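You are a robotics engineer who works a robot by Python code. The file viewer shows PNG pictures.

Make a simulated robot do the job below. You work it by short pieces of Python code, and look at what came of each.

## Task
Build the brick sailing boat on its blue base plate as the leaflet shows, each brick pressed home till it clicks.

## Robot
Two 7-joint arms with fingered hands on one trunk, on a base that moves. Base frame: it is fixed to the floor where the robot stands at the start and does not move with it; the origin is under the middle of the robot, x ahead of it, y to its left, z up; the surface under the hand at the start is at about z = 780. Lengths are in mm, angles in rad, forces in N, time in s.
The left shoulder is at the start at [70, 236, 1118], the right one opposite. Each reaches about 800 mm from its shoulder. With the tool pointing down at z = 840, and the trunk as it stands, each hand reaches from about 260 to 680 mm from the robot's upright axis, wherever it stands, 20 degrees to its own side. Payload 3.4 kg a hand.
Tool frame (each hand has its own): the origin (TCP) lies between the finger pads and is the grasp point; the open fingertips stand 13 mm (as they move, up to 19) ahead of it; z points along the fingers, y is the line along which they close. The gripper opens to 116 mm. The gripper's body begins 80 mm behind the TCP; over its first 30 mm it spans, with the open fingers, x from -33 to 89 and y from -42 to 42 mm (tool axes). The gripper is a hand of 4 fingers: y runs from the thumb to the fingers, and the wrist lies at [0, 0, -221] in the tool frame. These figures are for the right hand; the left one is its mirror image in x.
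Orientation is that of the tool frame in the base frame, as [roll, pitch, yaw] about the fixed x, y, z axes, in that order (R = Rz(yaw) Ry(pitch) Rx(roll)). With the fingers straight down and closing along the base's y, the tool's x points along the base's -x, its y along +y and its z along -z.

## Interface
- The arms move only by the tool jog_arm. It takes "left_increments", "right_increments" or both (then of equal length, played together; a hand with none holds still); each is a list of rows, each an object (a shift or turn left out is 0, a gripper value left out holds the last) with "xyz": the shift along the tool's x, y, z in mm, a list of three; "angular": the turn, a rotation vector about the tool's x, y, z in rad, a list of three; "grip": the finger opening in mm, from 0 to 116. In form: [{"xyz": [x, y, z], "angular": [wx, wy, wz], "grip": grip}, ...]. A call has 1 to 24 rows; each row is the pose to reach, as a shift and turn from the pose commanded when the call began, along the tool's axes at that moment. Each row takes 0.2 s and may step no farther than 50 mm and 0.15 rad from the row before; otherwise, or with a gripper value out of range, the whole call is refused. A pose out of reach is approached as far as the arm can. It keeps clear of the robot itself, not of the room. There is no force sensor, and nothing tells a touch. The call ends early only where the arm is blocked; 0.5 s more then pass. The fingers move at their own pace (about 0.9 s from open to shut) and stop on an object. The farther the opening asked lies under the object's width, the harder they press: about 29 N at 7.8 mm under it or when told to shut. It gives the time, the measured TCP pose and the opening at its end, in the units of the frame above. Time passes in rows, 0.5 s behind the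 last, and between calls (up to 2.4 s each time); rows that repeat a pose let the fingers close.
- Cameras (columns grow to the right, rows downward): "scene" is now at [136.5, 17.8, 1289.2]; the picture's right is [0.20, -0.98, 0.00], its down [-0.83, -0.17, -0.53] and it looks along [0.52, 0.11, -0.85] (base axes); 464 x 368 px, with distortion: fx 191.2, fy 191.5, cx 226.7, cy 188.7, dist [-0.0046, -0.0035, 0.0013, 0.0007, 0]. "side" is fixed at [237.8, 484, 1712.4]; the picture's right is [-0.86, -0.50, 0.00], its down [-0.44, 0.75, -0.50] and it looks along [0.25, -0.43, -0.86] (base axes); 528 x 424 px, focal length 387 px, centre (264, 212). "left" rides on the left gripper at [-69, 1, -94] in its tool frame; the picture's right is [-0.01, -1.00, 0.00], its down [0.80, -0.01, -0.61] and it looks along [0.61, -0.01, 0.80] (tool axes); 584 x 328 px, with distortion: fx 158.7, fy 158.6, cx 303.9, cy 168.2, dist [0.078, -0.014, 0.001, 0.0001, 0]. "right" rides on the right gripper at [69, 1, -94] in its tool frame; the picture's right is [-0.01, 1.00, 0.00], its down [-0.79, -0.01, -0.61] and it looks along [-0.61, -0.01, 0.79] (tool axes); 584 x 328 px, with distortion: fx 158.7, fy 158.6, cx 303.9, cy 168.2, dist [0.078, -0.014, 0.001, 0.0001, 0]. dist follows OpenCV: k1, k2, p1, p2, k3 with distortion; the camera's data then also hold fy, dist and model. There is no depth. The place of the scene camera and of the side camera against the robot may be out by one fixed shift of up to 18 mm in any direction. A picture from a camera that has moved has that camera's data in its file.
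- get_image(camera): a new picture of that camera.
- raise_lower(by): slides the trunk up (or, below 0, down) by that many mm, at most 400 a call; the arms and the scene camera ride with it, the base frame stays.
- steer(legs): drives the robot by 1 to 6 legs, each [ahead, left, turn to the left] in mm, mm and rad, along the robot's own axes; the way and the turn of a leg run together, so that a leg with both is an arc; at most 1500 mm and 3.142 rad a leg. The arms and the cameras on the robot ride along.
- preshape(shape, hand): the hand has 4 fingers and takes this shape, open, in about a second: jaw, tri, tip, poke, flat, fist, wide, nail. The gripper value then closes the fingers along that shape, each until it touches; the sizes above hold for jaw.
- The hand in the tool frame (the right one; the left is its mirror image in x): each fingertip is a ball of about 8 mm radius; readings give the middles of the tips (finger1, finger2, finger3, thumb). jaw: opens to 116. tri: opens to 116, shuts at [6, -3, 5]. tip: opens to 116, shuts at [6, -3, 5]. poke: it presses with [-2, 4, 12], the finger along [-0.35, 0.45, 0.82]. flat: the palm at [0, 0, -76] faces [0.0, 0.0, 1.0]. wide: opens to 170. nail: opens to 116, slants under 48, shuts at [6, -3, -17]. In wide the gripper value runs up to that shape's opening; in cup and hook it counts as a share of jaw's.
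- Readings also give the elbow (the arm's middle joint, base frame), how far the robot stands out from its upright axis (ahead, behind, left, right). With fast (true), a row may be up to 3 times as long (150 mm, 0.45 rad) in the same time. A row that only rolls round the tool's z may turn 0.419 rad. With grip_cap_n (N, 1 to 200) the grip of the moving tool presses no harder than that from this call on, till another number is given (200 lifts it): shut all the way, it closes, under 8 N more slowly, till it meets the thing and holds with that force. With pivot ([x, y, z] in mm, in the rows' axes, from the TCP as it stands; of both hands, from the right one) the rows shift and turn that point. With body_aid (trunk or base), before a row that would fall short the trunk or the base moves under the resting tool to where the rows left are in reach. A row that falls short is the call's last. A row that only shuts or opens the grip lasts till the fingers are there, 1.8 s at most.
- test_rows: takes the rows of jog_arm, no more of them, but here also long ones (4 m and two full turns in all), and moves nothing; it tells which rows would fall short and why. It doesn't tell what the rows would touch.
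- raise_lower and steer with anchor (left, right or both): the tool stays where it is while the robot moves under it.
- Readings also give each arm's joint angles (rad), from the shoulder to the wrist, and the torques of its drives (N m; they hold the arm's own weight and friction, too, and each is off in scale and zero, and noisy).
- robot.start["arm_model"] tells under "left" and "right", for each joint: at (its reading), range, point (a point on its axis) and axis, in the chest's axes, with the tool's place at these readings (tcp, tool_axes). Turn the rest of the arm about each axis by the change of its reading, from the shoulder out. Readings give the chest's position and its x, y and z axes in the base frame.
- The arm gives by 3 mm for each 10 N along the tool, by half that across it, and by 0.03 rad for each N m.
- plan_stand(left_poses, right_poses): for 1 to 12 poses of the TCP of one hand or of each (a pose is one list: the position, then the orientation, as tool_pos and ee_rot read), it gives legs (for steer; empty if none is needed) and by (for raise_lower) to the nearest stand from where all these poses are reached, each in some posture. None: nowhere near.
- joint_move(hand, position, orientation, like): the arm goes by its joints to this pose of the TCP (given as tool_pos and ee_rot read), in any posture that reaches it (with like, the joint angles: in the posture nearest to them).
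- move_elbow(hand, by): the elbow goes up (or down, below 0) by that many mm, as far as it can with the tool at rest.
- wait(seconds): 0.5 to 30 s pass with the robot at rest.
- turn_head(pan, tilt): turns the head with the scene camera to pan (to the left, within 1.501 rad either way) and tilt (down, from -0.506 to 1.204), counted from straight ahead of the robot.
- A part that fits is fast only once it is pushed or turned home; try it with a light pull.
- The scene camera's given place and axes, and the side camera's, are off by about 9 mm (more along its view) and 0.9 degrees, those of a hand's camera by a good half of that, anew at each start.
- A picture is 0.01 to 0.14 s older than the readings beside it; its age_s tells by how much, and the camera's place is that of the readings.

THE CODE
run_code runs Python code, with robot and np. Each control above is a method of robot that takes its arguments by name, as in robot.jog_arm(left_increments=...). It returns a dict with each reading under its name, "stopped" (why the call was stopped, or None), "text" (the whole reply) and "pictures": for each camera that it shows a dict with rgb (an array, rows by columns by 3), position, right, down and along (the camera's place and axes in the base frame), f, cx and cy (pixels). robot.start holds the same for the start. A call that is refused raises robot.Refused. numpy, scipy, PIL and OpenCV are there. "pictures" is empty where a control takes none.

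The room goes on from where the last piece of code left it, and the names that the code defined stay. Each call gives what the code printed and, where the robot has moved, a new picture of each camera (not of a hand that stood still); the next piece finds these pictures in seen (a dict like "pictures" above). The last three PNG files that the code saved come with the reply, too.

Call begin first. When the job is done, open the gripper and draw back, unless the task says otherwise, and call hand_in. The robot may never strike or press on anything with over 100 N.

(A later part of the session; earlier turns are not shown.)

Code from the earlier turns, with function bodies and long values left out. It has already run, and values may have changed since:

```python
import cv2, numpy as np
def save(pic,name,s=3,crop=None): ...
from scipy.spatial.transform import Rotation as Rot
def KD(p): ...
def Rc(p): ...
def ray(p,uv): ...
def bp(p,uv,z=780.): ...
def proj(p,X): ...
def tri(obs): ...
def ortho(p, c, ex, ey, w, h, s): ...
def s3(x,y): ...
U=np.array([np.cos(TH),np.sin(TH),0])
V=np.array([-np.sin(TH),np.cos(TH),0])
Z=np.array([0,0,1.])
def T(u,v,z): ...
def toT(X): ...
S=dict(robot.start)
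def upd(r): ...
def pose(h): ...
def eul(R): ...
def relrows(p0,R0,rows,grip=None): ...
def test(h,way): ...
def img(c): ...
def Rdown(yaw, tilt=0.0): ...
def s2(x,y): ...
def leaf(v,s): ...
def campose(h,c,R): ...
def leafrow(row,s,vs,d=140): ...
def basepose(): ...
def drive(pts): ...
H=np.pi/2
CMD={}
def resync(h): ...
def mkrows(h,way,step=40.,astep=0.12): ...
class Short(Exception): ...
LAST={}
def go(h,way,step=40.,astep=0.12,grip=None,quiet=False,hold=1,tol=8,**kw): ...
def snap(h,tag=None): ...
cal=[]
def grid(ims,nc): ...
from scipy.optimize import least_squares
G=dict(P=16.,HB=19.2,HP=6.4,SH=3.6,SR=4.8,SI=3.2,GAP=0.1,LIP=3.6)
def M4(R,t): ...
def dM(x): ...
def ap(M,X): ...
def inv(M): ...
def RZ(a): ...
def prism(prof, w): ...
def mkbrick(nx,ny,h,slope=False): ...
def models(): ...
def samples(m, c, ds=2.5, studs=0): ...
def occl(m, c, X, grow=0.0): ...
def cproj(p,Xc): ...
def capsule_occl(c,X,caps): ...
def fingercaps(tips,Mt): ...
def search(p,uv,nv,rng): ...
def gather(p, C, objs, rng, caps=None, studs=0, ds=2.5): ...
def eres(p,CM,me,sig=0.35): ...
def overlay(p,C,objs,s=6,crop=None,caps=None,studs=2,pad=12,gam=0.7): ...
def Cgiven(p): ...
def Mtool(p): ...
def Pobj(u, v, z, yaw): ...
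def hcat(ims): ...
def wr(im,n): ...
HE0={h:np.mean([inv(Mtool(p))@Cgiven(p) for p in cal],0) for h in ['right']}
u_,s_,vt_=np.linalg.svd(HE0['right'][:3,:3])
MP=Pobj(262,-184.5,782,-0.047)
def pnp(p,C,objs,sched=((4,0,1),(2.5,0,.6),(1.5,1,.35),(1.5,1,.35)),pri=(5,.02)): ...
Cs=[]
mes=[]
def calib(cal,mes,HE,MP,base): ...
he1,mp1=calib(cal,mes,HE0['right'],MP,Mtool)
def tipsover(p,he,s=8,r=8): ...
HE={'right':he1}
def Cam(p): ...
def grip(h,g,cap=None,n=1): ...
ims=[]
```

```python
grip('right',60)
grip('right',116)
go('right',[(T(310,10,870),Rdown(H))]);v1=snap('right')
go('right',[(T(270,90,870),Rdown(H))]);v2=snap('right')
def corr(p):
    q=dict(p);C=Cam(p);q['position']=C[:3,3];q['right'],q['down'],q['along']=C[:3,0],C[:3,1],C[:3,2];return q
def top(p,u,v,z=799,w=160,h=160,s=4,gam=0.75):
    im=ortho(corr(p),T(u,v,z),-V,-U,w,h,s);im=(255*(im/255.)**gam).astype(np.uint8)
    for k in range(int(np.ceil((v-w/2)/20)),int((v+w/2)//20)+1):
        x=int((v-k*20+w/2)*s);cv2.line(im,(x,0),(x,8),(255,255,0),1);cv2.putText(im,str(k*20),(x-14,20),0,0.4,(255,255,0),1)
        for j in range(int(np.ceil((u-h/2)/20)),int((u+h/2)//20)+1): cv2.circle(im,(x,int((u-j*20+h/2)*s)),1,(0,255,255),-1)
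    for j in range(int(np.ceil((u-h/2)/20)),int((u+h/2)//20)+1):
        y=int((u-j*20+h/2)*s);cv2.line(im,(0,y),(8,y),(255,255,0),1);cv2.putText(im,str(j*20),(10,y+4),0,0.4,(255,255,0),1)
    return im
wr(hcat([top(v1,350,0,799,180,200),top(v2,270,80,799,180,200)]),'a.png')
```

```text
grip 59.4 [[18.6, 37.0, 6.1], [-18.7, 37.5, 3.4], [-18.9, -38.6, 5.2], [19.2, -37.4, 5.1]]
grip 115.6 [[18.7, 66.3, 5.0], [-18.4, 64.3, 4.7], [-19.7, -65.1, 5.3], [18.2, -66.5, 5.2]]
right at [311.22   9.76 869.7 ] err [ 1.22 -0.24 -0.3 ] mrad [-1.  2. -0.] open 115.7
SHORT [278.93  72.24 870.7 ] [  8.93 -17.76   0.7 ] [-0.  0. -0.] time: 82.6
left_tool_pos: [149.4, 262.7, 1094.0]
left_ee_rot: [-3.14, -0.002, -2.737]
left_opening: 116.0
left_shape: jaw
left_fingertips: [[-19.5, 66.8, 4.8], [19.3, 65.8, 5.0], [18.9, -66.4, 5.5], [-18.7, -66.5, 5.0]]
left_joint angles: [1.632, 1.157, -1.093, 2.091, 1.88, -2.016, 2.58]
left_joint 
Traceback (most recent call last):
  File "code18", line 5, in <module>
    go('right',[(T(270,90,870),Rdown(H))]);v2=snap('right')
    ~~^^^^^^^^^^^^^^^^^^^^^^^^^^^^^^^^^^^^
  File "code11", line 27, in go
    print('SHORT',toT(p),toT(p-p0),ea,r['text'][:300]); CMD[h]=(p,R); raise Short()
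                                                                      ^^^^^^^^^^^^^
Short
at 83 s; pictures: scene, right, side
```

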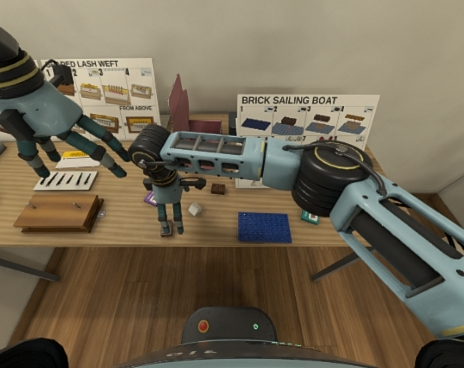

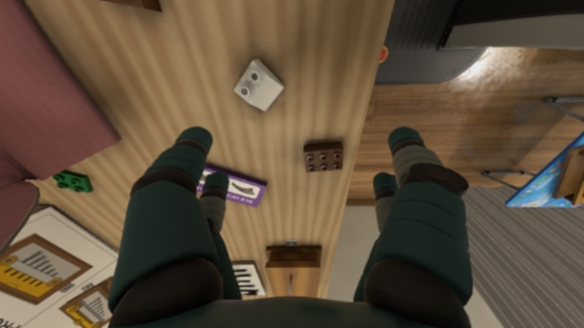

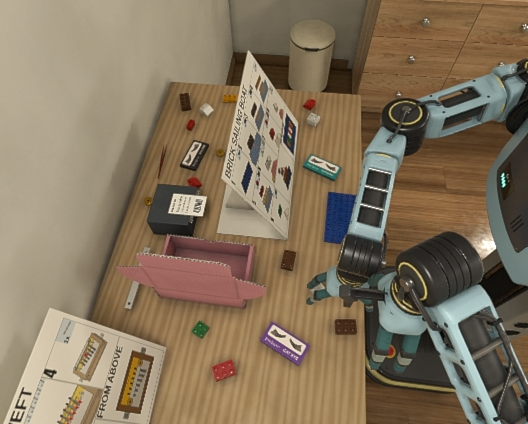

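```python
print(LAST['r']['text'][-900:])
v2=snap('right')
def corr(p):
    q=dict(p);C=Cam(p);q['position']=C[:3,3];q['right'],q['down'],q['along']=C[:3,0],C[:3,1],C[:3,2];return q
def top(p,u,v,z=799,w=160,h=160,s=4,gam=0.75):
    im=ortho(corr(p),T(u,v,z),-V,-U,w,h,s);im=(255*(im/255.)**gam).astype(np.uint8)
    for k in range(int(np.ceil((v-w/2)/20)),int((v+w/2)//20)+1):
        x=int((v-k*20+w/2)*s);cv2.line(im,(x,0),(x,8),(255,255,0),1);cv2.putText(im,str(k*20),(x-14,20),0,0.4,(255,255,0),1)
        for j in range(int(np.ceil((u-h/2)/20)),int((u+h/2)//20)+1): cv2.circle(im,(x,int((u-j*20+h/2)*s)),1,(0,255,255),-1)
    for j in range(int(np.ceil((u-h/2)/20)),int((u+h/2)//20)+1):
        y=int((u-j*20+h/2)*s);cv2.line(im,(0,y),(8,y),(255,255,0),1);cv2.putText(im,str(j*20),(10,y+4),0,0.4,(255,255,0),1)
    return im
wr(hcat([top(v1,350,0,799,180,200),top(v2,270,80,799,180,200)]),'a.png')
```

```text
92.1, 388.5, 1178.3]
right_tool_pos: [227.9, 176.3, 870.7]
right_ee_rot: [3.14, -0.001, -1.166]
right_opening: 115.7
right_shape: jaw
right_fingertips: [[18.7, 66.3, 5.0], [-18.6, 65.8, 4.3], [-19.3, -66.0, 5.5], [18.2, -66.5, 5.2]]
right_joint angles: [1.4, -0.255, -1.585, 1.121, -1.735, 1.524, 1.381]
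right_joint torques: [14.54, -1.27, 3.3, 1.45, -0.11, -0.1, -0.19]
right_elbow: [262.6, -129.2, 1111.3]
right hand out of reach, approached as far as the arm can: row 3 (row 3: the arm would meet the other arm; short by 18.0 mm and 0.0 rad)
right joints allow a turn about the tool's z of: [1.571, -4.363]
trunk travel left (down, up): [-663.0, 277.0]
robot x, y, heading: [-91.0, -127.6, 0.401]
stands out: [487.0, 263.0, 550.0, 299.0]
chest position: [-87.9, -125.5, 1155.9]
chest axes: [[0.9192, 0.3938, -0.0027], [-0.3938, 0.9192, -0.0015], [0.0019, 0.0024, 1.0]]
head pan, tilt: [0.0, 0.948]
at 83 s; pictures: a.png
```

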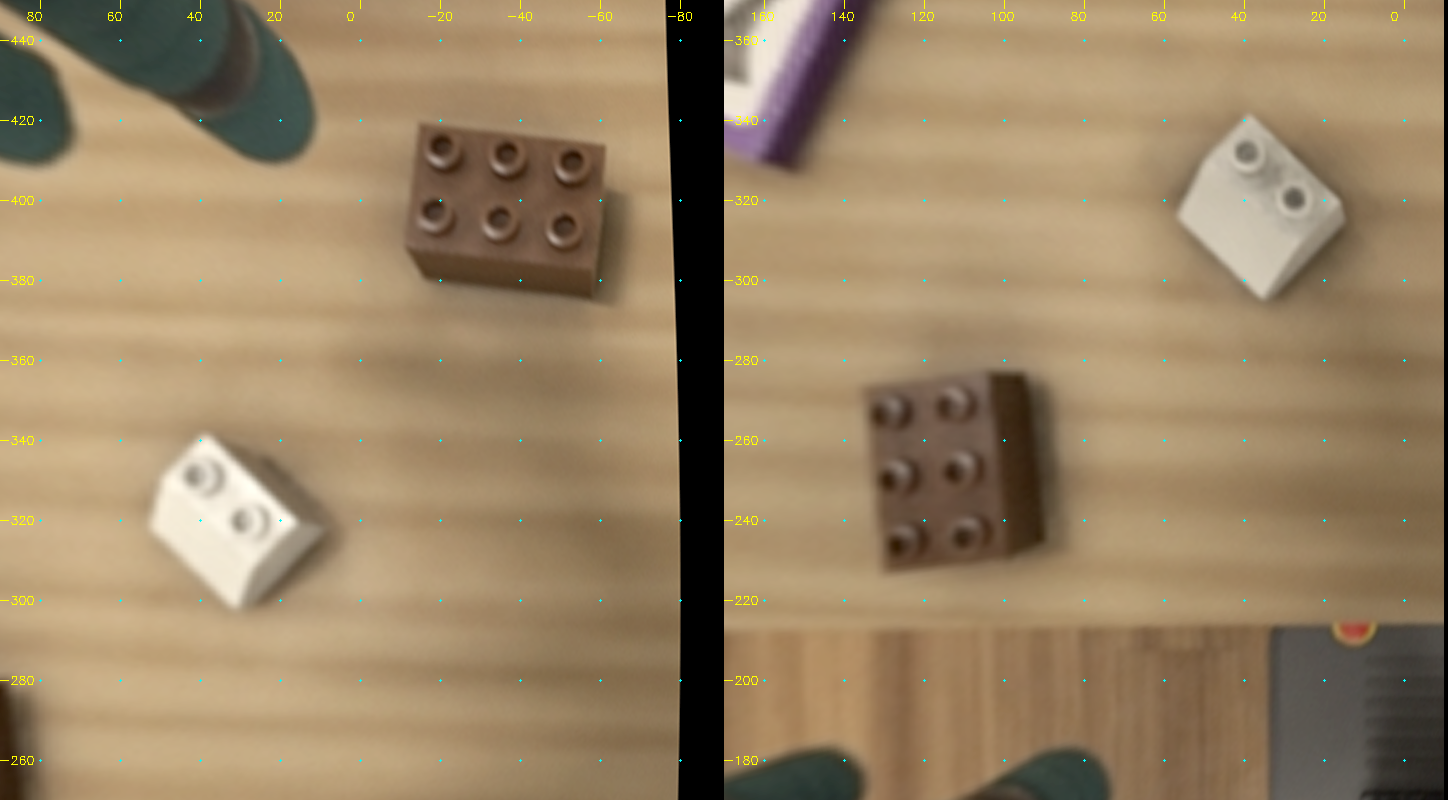

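```python
go('left',[(T(130,330,1090),None)])
ZT=780.3
def uvy(M):
    t=toT(M[:3,3]);x=M[:3,0];return np.r_[t,np.degrees(np.arctan2(x@U,-x@V))]
def locate(nm,M,views,others=[],sched=((6,0,2),(4,0,1),(2.5,0,.6),(1.5,1,.35),(1.5,1,.35)),zs=0.6,show=None,s=6):
    M=M.copy();z0=M[2,3];n=len(views);dv=np.zeros((n,3))
    for rng,st,sg in sched:
        Cs_=[Cam(p) for p in views]
        for C,d in zip(Cs_,dv): C[:3,3]+=d
        me=[gather(p,C,[(nm,M,1)]+[(a,b,0) for a,b in others],rng,fingercaps(p['tips'],Mtool(p)),st,ds=2)[0] for p,C in zip(views,Cs_)]
        def f(x):
            M2=M@dM(np.r_[x[:3],0,0,x[3]]);r=[]
            for p,m,d in zip(views,me,x[4:].reshape(n,3)):
                C=Cam(p);C[:3,3]+=d
                if m: r.append(0.5*eres(p,inv(C)@M2,m,sg))
            return np.concatenate(r+[[(M2[2,3]-z0)/zs],x[4:]/0.6])
        x=least_squares(f,np.r_[np.zeros(4),dv.ravel()],x_scale=[1,1,1,.03]+[1]*(3*n)).x;M=M@dM(np.r_[x[:3],0,0,x[3]]);dv=x[4:].reshape(n,3)
    print(nm,uvy(M),'med res',[round(float(np.median(np.abs(m['d'][m['K']<100]))),2) for m in me if m],'dv',dv.ravel())
    ims=[]
    for p,d,m in zip(views,dv,me):
        C=Cam(p);C[:3,3]+=d
        if m: ims.append(overlay(p,C,[(nm,M,1)]+[(a,b,0) for a,b in others],s,caps=fingercaps(p['tips'],Mtool(p)),pad=6))
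    LAST['ov']=hcat(ims)
    if show: wr(LAST['ov'],show)
    return M
B={}
B['wsB']=locate('sl',Pobj(319,36,ZT,-2.32),[v1,v2],show='a.png',s=10)
B['brB']=locate('b3',Pobj(402,-36,ZT,-0.12),[v1,cal[4]],show='b.png',s=10)
B['brA']=locate('b3',Pobj(252,117,ZT,1.68),[v1,v2],show='c.png',s=10)
```

```text
left at [ 128.19  330.75 1089.4 ] err [-1.81  0.75 -0.6 ] mrad [0. 0. 0.] open 116.0
sl [ 318.92   38.1   780.64 -134.5 ] med res [0.36, 0.13] dv [-0.12  0.06 -0.22  0.12 -0.06 -0.11]
b3 [401.11 -35.19 779.27  -6.48] med res [0.19, 0.15] dv [-0.92  0.71  0.79  0.92 -0.71  0.24]
b3 [251.59 118.05 779.3   96.77] med res [0.21, 0.11] dv [ 0.06 -0.12  0.51 -0.06  0.12  0.48]
at 85 s; pictures: scene, left, side, a.png, b.png, c.png
```

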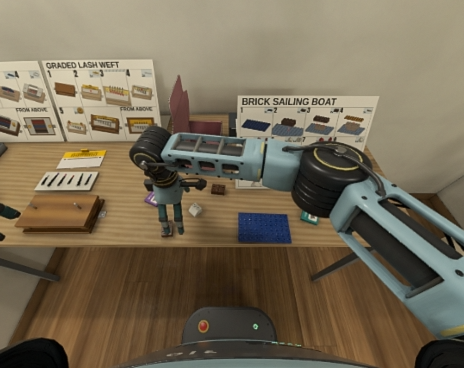

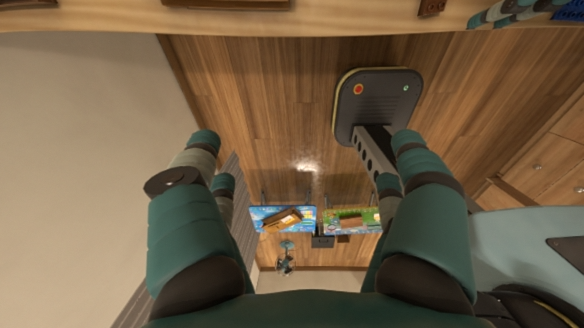

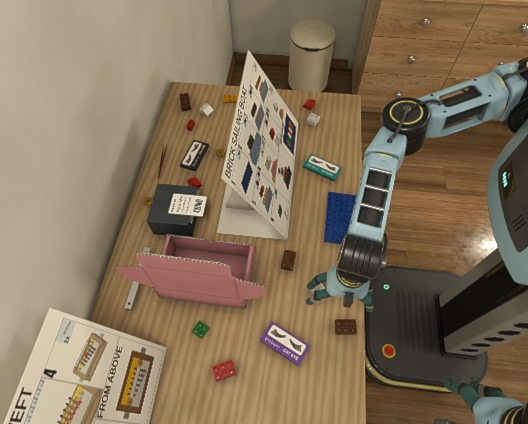

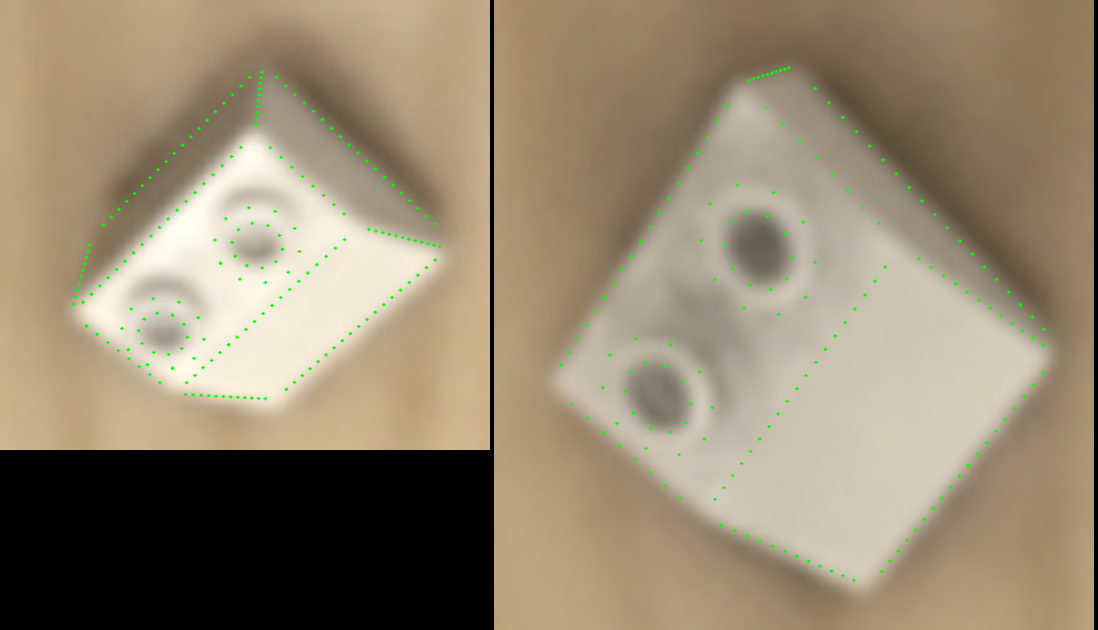

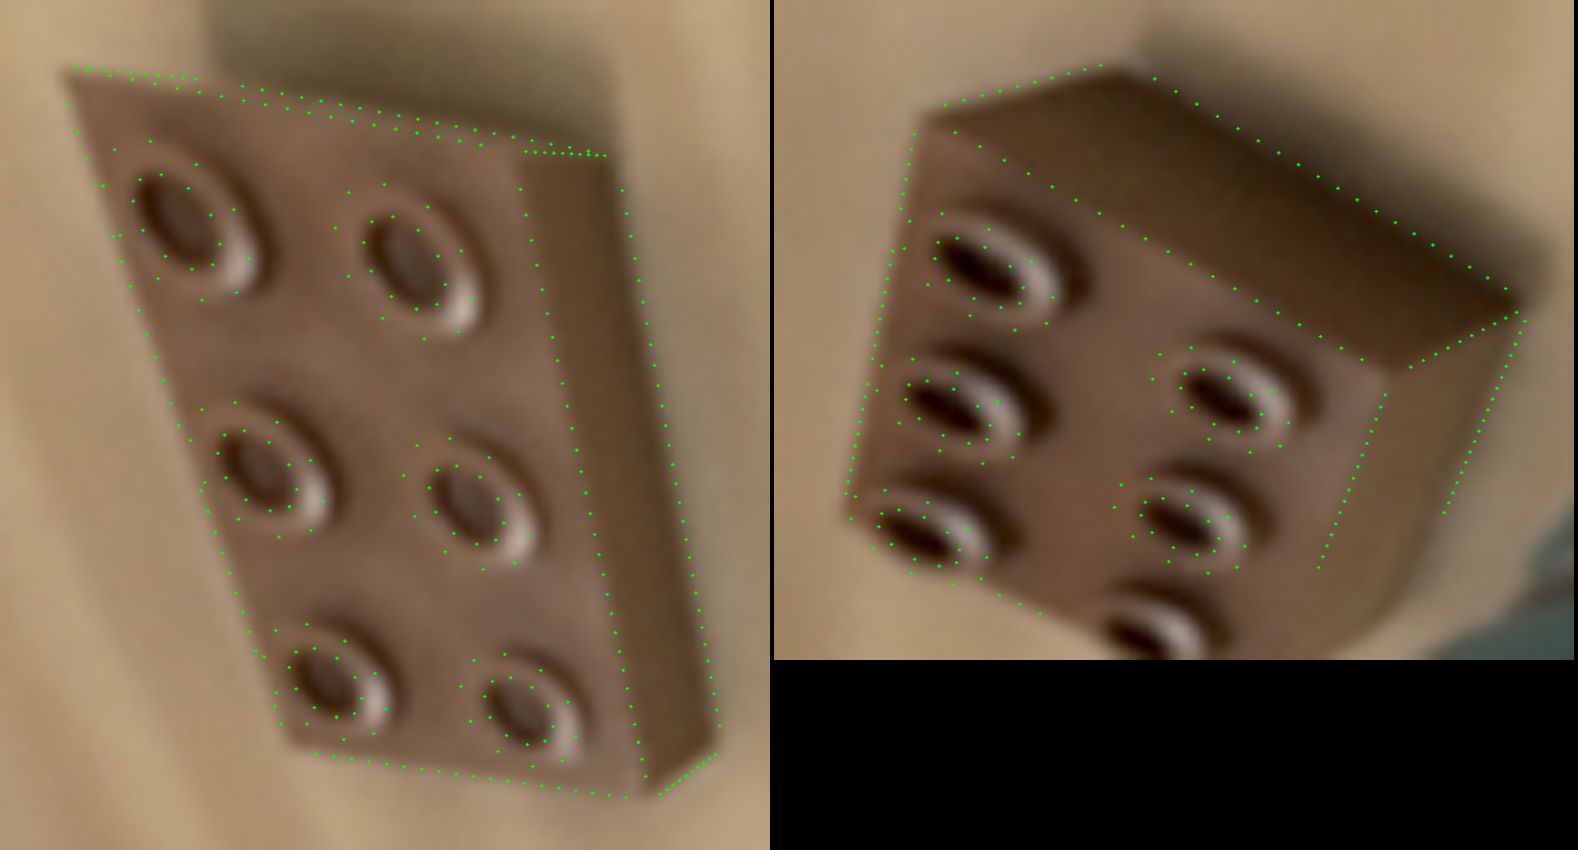

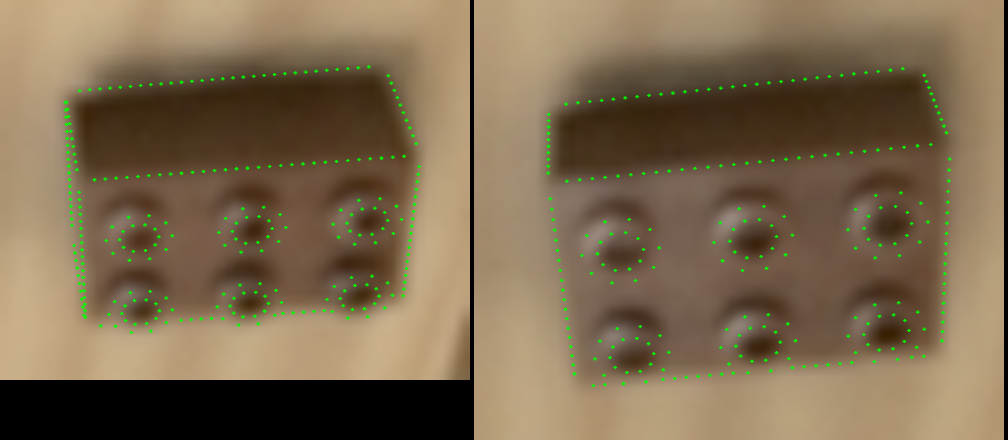

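```python
def search(p,uv,nv,rng):
    if 'lin' not in p: p['lin']=((p['rgb'].astype(np.float32)/255)**2.2).astype(np.float32)
    off=np.arange(-rng-1.5,rng+1.51,0.25);tv=np.c_[-nv[:,1],nv[:,0]]
    pr=0
    for s in (-1,0,1):
        q=(uv[:,None]+off[None,:,None]*nv[:,None]+s*tv[:,None]).astype(np.float32)
        pr=pr+cv2.remap(p['lin'],q[...,0],q[...,1],cv2.INTER_CUBIC,borderMode=cv2.BORDER_REPLICATE)/3
    mean=np.maximum(pr.mean(1,keepdims=True),0.004)
    gain=255/2.2*mean**(1/2.2-1)
    g=np.linalg.norm((pr[:,5:]-pr[:,:-5])*gain,axis=2)/1.25;o=(off[5:]+off[:-5])/2
    loc=(g[:,1:-1]>=g[:,:-2])&(g[:,1:-1]>=g[:,2:])
    sc_=np.where(loc,g[:,1:-1]*np.exp(-0.5*(o[1:-1]/(0.7*rng))**2),0)
    k=sc_.argmax(1)+1;i=np.arange(len(k))
    a,b,c=g[i,k-1],g[i,k],g[i,k+1]
    d=o[k]+0.25*np.clip(0.5*(a-c)/np.minimum(a-2*b+c,-1e-6),-1,1)
    w=np.clip((b-3)/15,0,1)*(sc_.max(1)>0)
    return d,w
for k,nm,vs in (('wsB','sl',[v1,v2]),('brB','b3',[v1,cal[4]]),('brA','b3',[v1,v2])):
    M=B[k].copy();M[2,3]=ZT;B[k]=locate(nm,M,vs)
def gpose(M,s,px,gx,gz,tilt=0.):
    Rl_=np.diag([s,-s,-1.])@Rot.from_euler('y',tilt).as_matrix()
    return M@M4(Rl_,np.array([gx,0,gz])-Rl_@np.array([px,0,5.]))
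def W(M,dz=0): return (M[:3,3]+dz*Z,M[:3,:3])
Gp=gpose(B['wsB'],-1,19,-4,12)
go('right',[(T(300,40,880),Rdown(H)),W(Gp,40)],grip=56)
v3=snap('right');B['wsB']=locate('sl',B['wsB'],[v3,v2],show='a.png',s=10)
print(S['right_fingertips'])
```

```text
sl [ 319.09   38.45  780.17 -134.71] med res [0.28, 0.14] dv [ 0.04 -0.03 -0.16 -0.04  0.03  0.29]
b3 [400.71 -35.53 779.76  -6.59] med res [0.16, 0.15] dv [-0.81  0.41  0.54  0.81 -0.41 -0.  ]
b3 [251.92 116.81 780.33  96.92] med res [0.19, 0.13] dv [-0.14  0.07  0.12  0.14 -0.07 -0.15]
right at [307.95  50.34 834.8 ] err [-0.48  1.33 -2.37] mrad [ 2.  5. -5.] open 55.6
sl [ 319.02   38.39  779.78 -134.54] med res [0.44, 0.14] dv [ 0.12  0.1   0.24 -0.12 -0.1   0.15]
[[18.7, 36.2, 5.2], [-19.3, 36.1, 5.2], [-18.5, -36.4, 4.0], [18.3, -36.3, 4.4]]
at 88 s; pictures: scene, right, side, a.png
```

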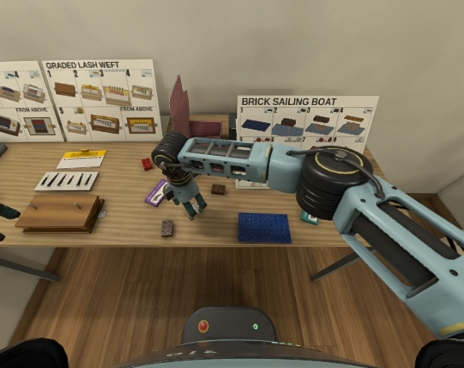

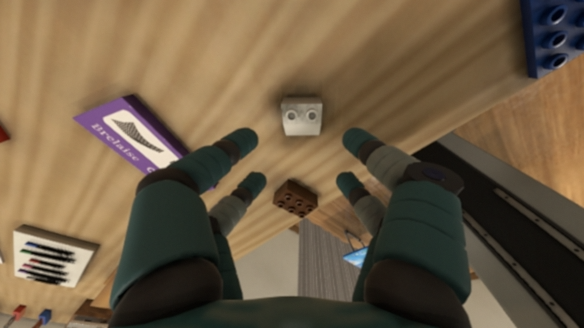

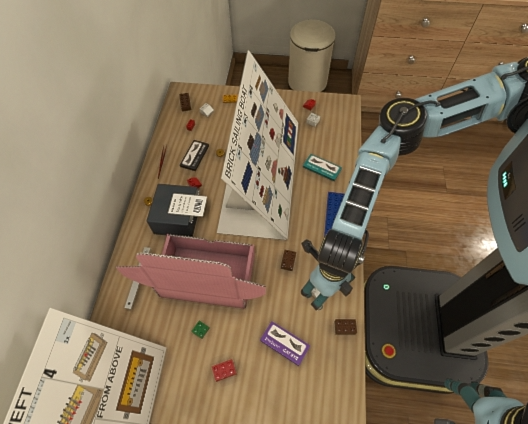

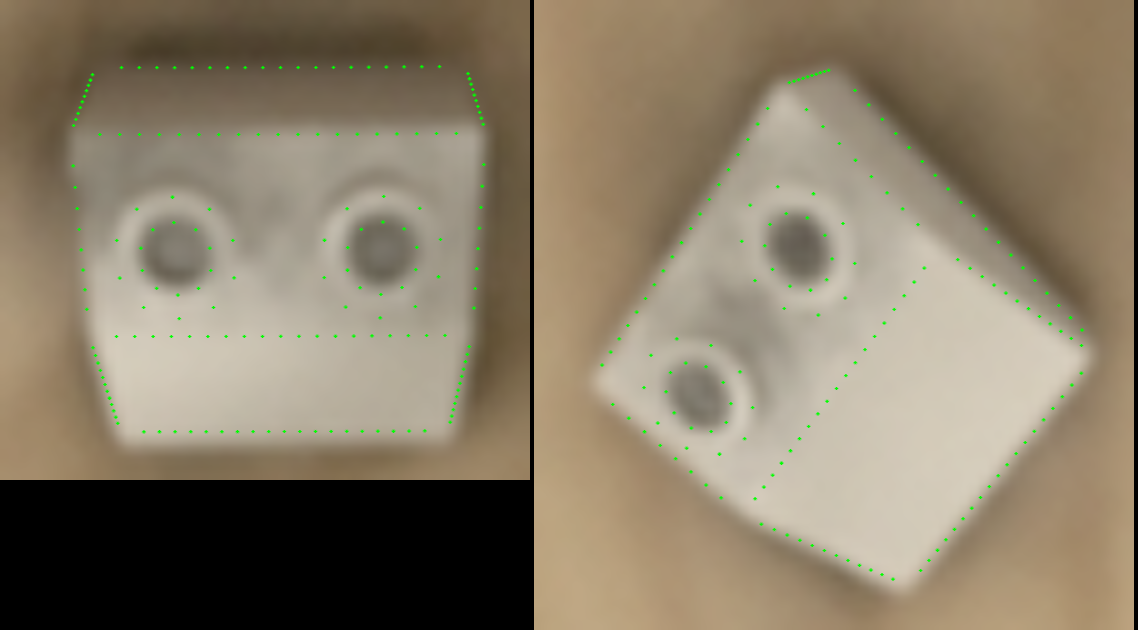

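```python
G.update(LIP=6.4);MD=models()
B['wsB']=locate('sl',B['wsB'],[v3,v2,v1],show='a.png',s=8)
Gp=gpose(B['wsB'],-1,19,-4,12)
def sync(h): CMD[h]=pose(h)
sync('right');go('right',[W(Gp,12)],step=15);sync('right');go('right',[W(Gp,0)],step=6)
v4=snap('right')
grip('right',20,cap=15);upd(robot.wait(seconds=0.5));print(S['right_opening'],S['right_fingertips'],toT(pose('right')[0]))
v5=snap('right')
wr(hcat([cv2.resize(p['rgb'][90:230,210:390],None,fx=4.5,fy=4.5,interpolation=cv2.INTER_CUBIC) for p in (v4,v5)]),'b.png')
```

```text
sl [ 319.11   38.59  778.93 -134.21] med res [0.2, 0.08, 0.09] dv [ 0.26  0.25  0.57 -0.26  0.03  0.2   0.   -0.27  0.08]
right at [307.81  48.76 809.6 ] err [-0.54 -0.29  1.67] mrad [-1. -8.  3.] open 55.7
right at [308.27  48.56 796.5 ] err [-0.08 -0.48  0.57] mrad [-1.  1.  1.] open 55.7
grip 24.7 [[18.1, 22.1, 4.5], [-19.4, 5.5, -0.7], [-19.3, -6.3, -0.3], [18.8, -20.3, 4.3]]
23.5 [[19.2, 22.3, 5.4], [-18.8, 5.5, 0.2], [-19.2, -4.8, -0.3], [18.8, -20.3, 4.3]] [308.22  48.69 796.4 ]
at 92 s; pictures: scene, right, side, a.png, b.png
```

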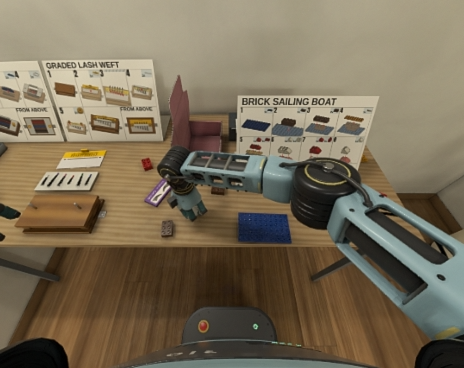

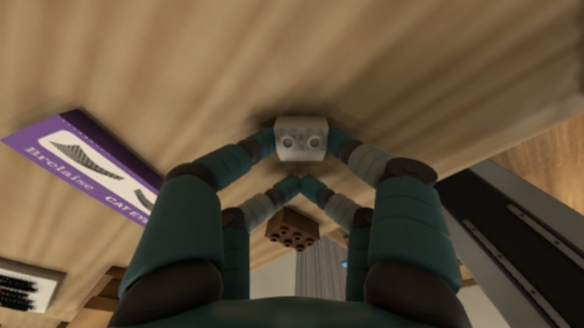

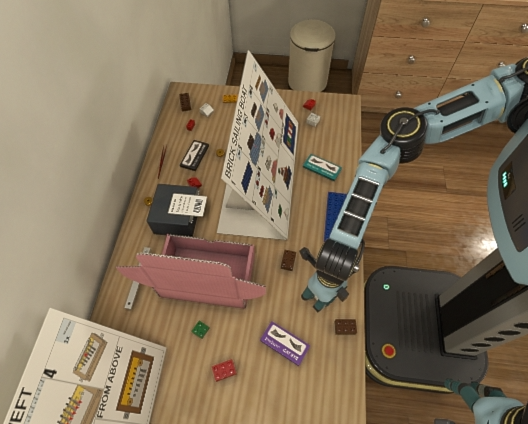

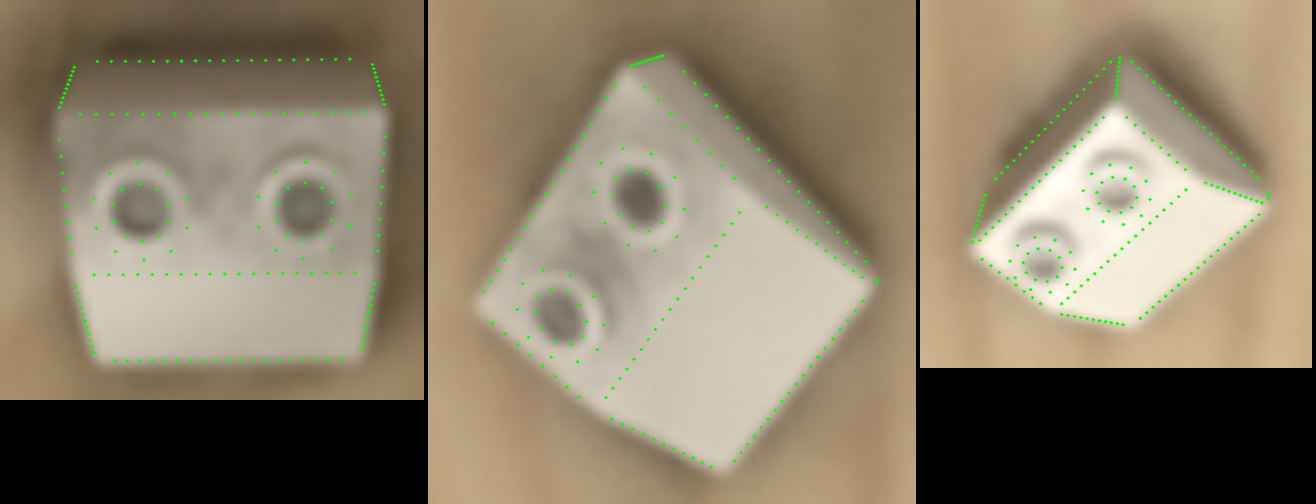

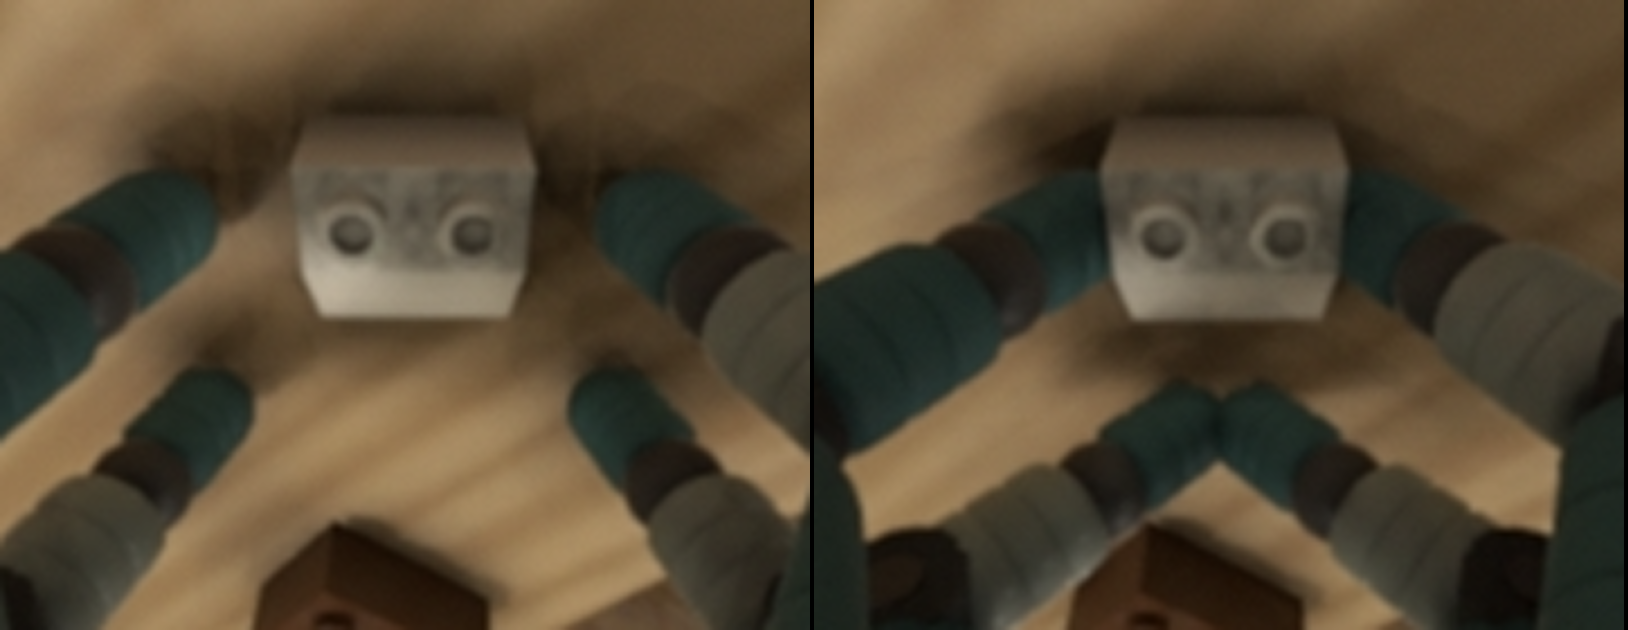

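```python
def fingercaps(tips,Mt):
    caps=[]
    for t in tips:
        sy=np.sign(t[1]) if abs(t[1])>1 else 1
        a=abs(t[1]);ky=43+0.42*max(a-8,0)
        kn=np.array([t[0],sy*ky,t[2]-38]);ba=np.array([19*np.sign(t[0]),sy*32,-75.])
        caps+=[(ap(Mt,t),ap(Mt,t+(kn-t)*0.3),8.3),(ap(Mt,t+(kn-t)*0.3),ap(Mt,kn),10.5),(ap(Mt,kn),ap(Mt,ba),13.)]
    return caps
def rel6(M): return np.r_[M[:3,3],np.degrees(Rot.from_matrix(M[:3,:3]).as_rotvec())]
def inhand(nm,Mr,p,pri=(1.5,1.,1.,.03,.08,.04),show=None,sched=((4,0,1),(2.5,0,.6),(1.5,2,.35),(1.2,2,.3)),M0=None):
    he=HE[p['hand']];M0=Mr.copy() if M0 is None else M0;x=np.zeros(6)
    D=inv(M0)@Mr;x=np.r_[D[:3,3],Rot.from_matrix(D[:3,:3]).as_rotvec()]
    caps=fingercaps(p['tips'],np.eye(4))
    for rng,st,sg in sched:
        me=gather(p,he,[(nm,M0@dM(x),1)],rng,caps,st,ds=1.5)[0]
        x=least_squares(lambda x:np.r_[0.6*eres(p,inv(he)@M0@dM(x),me,sg),x/np.array(pri)],x,x_scale=[1,1,1,.03,.03,.03]).x
    M=M0@dM(x)
    print('inhand',M[:3,3],'change',x[:3],np.degrees(x[3:]),'res',round(float(np.median(np.abs(me['d'][me['K']<100]))),2))
    LAST['ov']=overlay(p,he,[(nm,M,1)],10,caps=caps,pad=8)
    if show: wr(LAST['ov'],show)
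    return M
Mr=inv(Mtool(v4))@B['wsB']
M1=inhand('sl',Mr,v4);M2=inhand('sl',M1,v5);o2=LAST['ov']
go('right',[(CMD['right'][0]+50*Z,None)],step=10)
v6=snap('right');M3=inhand('sl',M2,v6);wr(hcat([o2,LAST['ov']]),'a.png')
print(S['right_fingertips'])
```

```text
inhand [14.08  0.95 16.91] change [0.64 1.37 0.66] [ 0.04 -1.04 -0.03] res 0.11
inhand [14.24  0.57 15.73] change [-0.14 -0.38  1.19] [-0.4  -0.16  0.18] res 0.09
right at [306.53  50.07 845.5 ] err [-1.83  1.03 -0.43] mrad [-1.  1.  1.] open 22.8
inhand [14.37  0.53 15.83] change [-0.13 -0.05 -0.1 ] [ 0.16  0.74 -0.12] res 0.11
[[19.2, 22.3, 5.4], [-19.5, 6.5, 0.0], [-19.0, -7.0, 0.0], [18.8, -20.3, 4.3]]
at 94 s; pictures: scene, right, side, a.png
```

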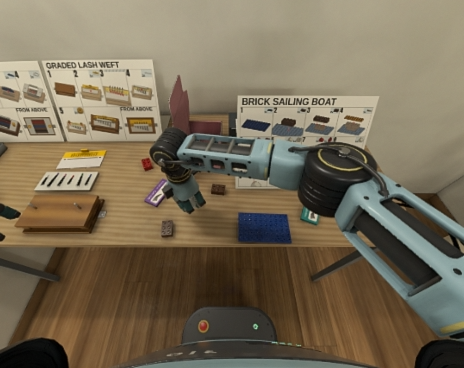

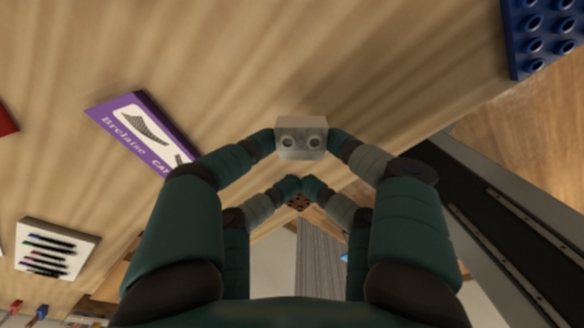

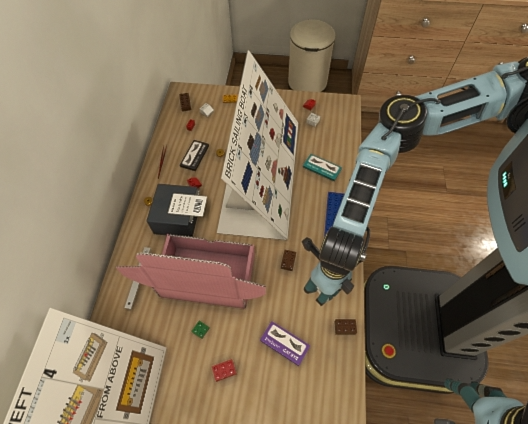

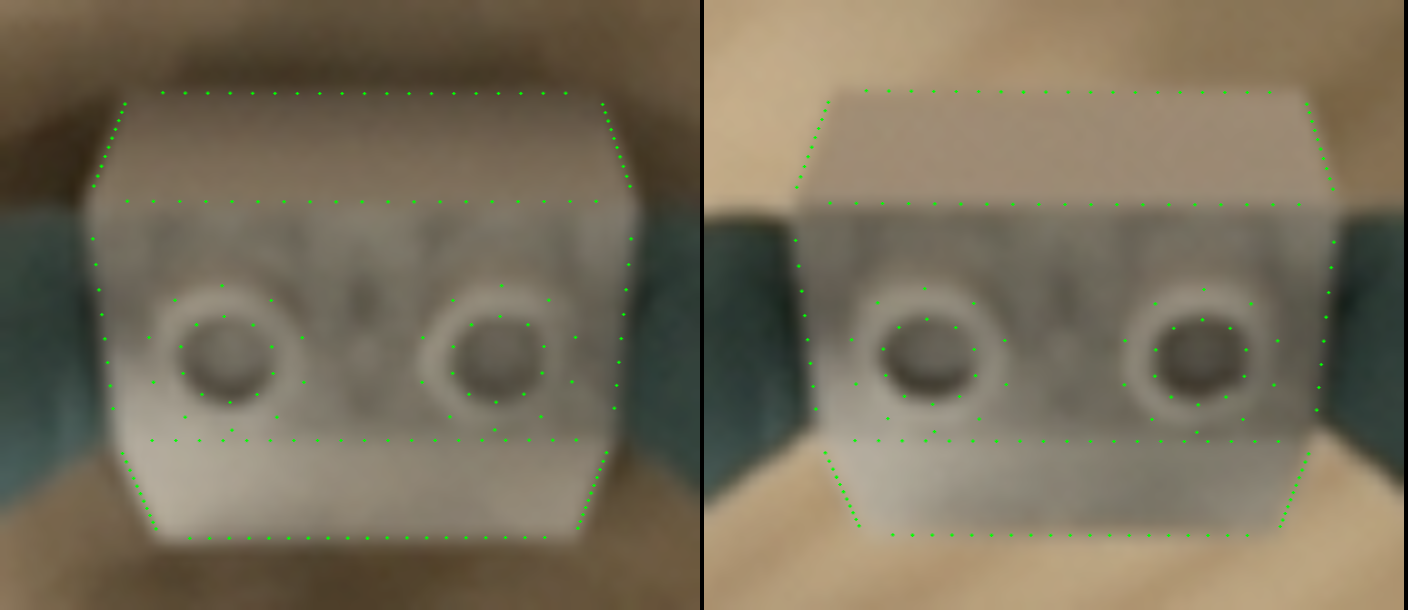

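```python
def level(M):
    x=M[:3,0].copy();x[2]=0;x/=np.linalg.norm(x);s=np.sign(M[2,2]);z=np.array([0,0,s]);return M4(np.c_[x,np.cross(z,x),z],M[:3,3])
def toolfor(Mt,Mr):
    Tl=level(Mt@inv(Mr));Tl[:3,3]=Mt[:3,3]-Tl[:3,:3]@Mr[:3,3];return Tl
def heading(R): return np.arctan2(-R[:,0]@V,-R[:,0]@U)
def turnway(h,pb,Rb,mid):
    # way to (pb,Rb) whose heading stays within mid +- pi
    pa,Ra=CMD[h];wrap=lambda a:(a-mid+np.pi)%(2*np.pi)-np.pi+mid
    d=wrap(heading(Rb))-wrap(heading(Ra))
    if abs(d)<2.5: return [(pb,Rb)]
    return [((pa+pb)/2,RZ(d/2)@Ra),(pb,Rb)]
Mt=Pobj(330,30,ZT,0);Tl=toolfor(Mt,M3)
print(test('right',turnway('right',*W(Tl,50),np.pi)+[W(Tl,0)]))
go('right',turnway('right',*W(Tl,50),np.pi));print(S['right_joint angles'])
sync('right');go('right',[W(Tl,10)],step=15);sync('right');go('right',[W(Tl,0)],step=5)
v7=snap('right');M4_=inhand('sl',M3,v7)
grip('right',50);v8=snap('right')
go('right',[W(Tl,60)],step=15)
v9=snap('right');B['wsB']=locate('sl',Mt,[v8,v9],show='a.png')
```

```text
every row is in reach
right fingertips at the last pose, as now bent (base frame): [[312.0, 170.0, 791.0], [312.0, 129.0, 796.0], [300.0, 124.0, 796.0], [273.0, 153.0, 792.0]]
right at [329.92  15.56 844.7 ] err [ 0.45 -0.07 -1.43] mrad [1. 7. 2.] open 21.7
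[1.431, -0.113, -1.7, 1.103, -1.642, 1.408, -1.913]
right at [328.99  15.42 806.5 ] err [-0.49 -0.21  0.37] mrad [-4. -2. -1.] open 22.8
right at [328.41  14.58 796.3 ] err [-1.06 -1.05  0.17] mrad [ 5. -1.  2.] open 22.8
inhand [14.34  0.59 16.28] change [ 0.02  0.07 -0.45] [-0.3  -0.07  0.27] res 0.09
grip 49.8 [[18.7, 32.1, 5.0], [-18.8, 32.3, 5.0], [-19.3, -32.0, 5.5], [18.9, -33.2, 4.5]]
right at [329.59  16.57 857.1 ] err [0.12 0.94 0.97] mrad [ 5. -3.  2.] open 50.4
sl [329.29  29.77 779.61   0.28] med res [0.16, 0.19] dv [ 0.16  0.66  0.3  -0.16 -0.66  0.39]
at 103 s; pictures: scene, right, side, a.png
```

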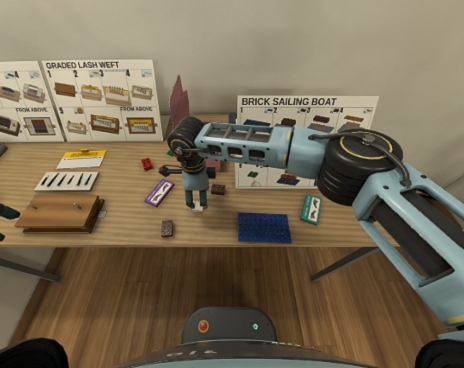

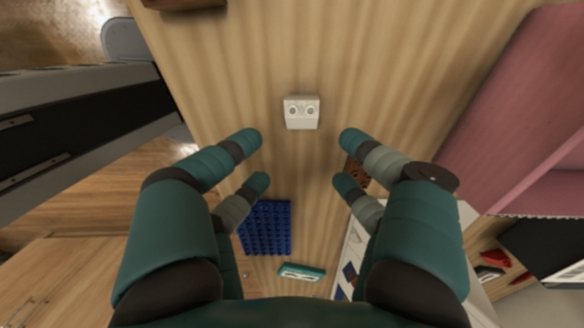

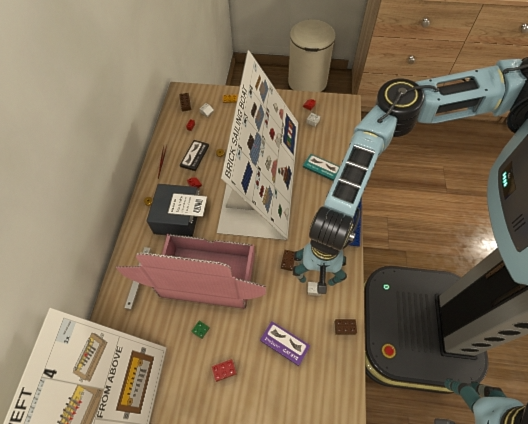

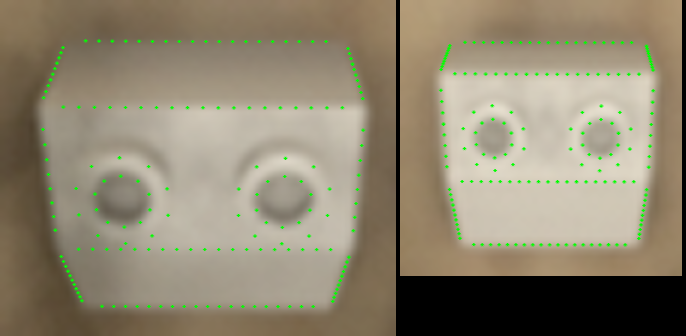

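```python
go('right',[(T(300,-20,950),Rdown(np.pi)),(T(270,-200,1080),Rdown(H))])
print(S['stands out'],S['right_elbow'])
sd2=img('side')
def gtop(p,u,v,z,w,h,s,stp=100):
    im=ortho(p,T(u,v,z),-V,-U,w,h,s)
    for k in range(int(np.ceil((v-w/2)/stp)),int((v+w/2)//stp)+1):
        x=int((v-k*stp+w/2)*s);cv2.putText(im,str(k*stp),(x-14,14),0,0.4,(255,255,0),1)
        for j in range(int(np.ceil((u-h/2)/stp)),int((u+h/2)//stp)+1): cv2.circle(im,(x,int((u-j*stp+h/2)*s)),2,(0,255,255),-1)
    for j in range(int(np.ceil((u-h/2)/stp)),int((u+h/2)//stp)+1):
        cv2.putText(im,str(j*stp),(4,int((u-j*stp+h/2)*s)+4),0,0.4,(255,255,0),1)
    return im
drive([(-130,-700,0)]);resync('right');resync('left')
upd(robot.turn_head(pan=-0.5,tilt=1.0));a=img('scene');sd3=img('side')
wr(gtop(sd3,200,-900,0,1800,1500,0.6,200),'a.png');wr(gtop(a,300,-900,0,1800,1500,0.6,200),'b.png')
```

```text
right at [ 270.82 -200.21 1080.9 ] err [ 0.82 -0.21  0.9 ] mrad [ 7. -6.  1.] open 50.4
[468.0, 263.0, 569.0, 456.0] [330.0, -377.2, 1218.5]
base [-129.32 -709.76   -0.01]
at 116 s; pictures: scene, right, left, side, a.png, b.png
```

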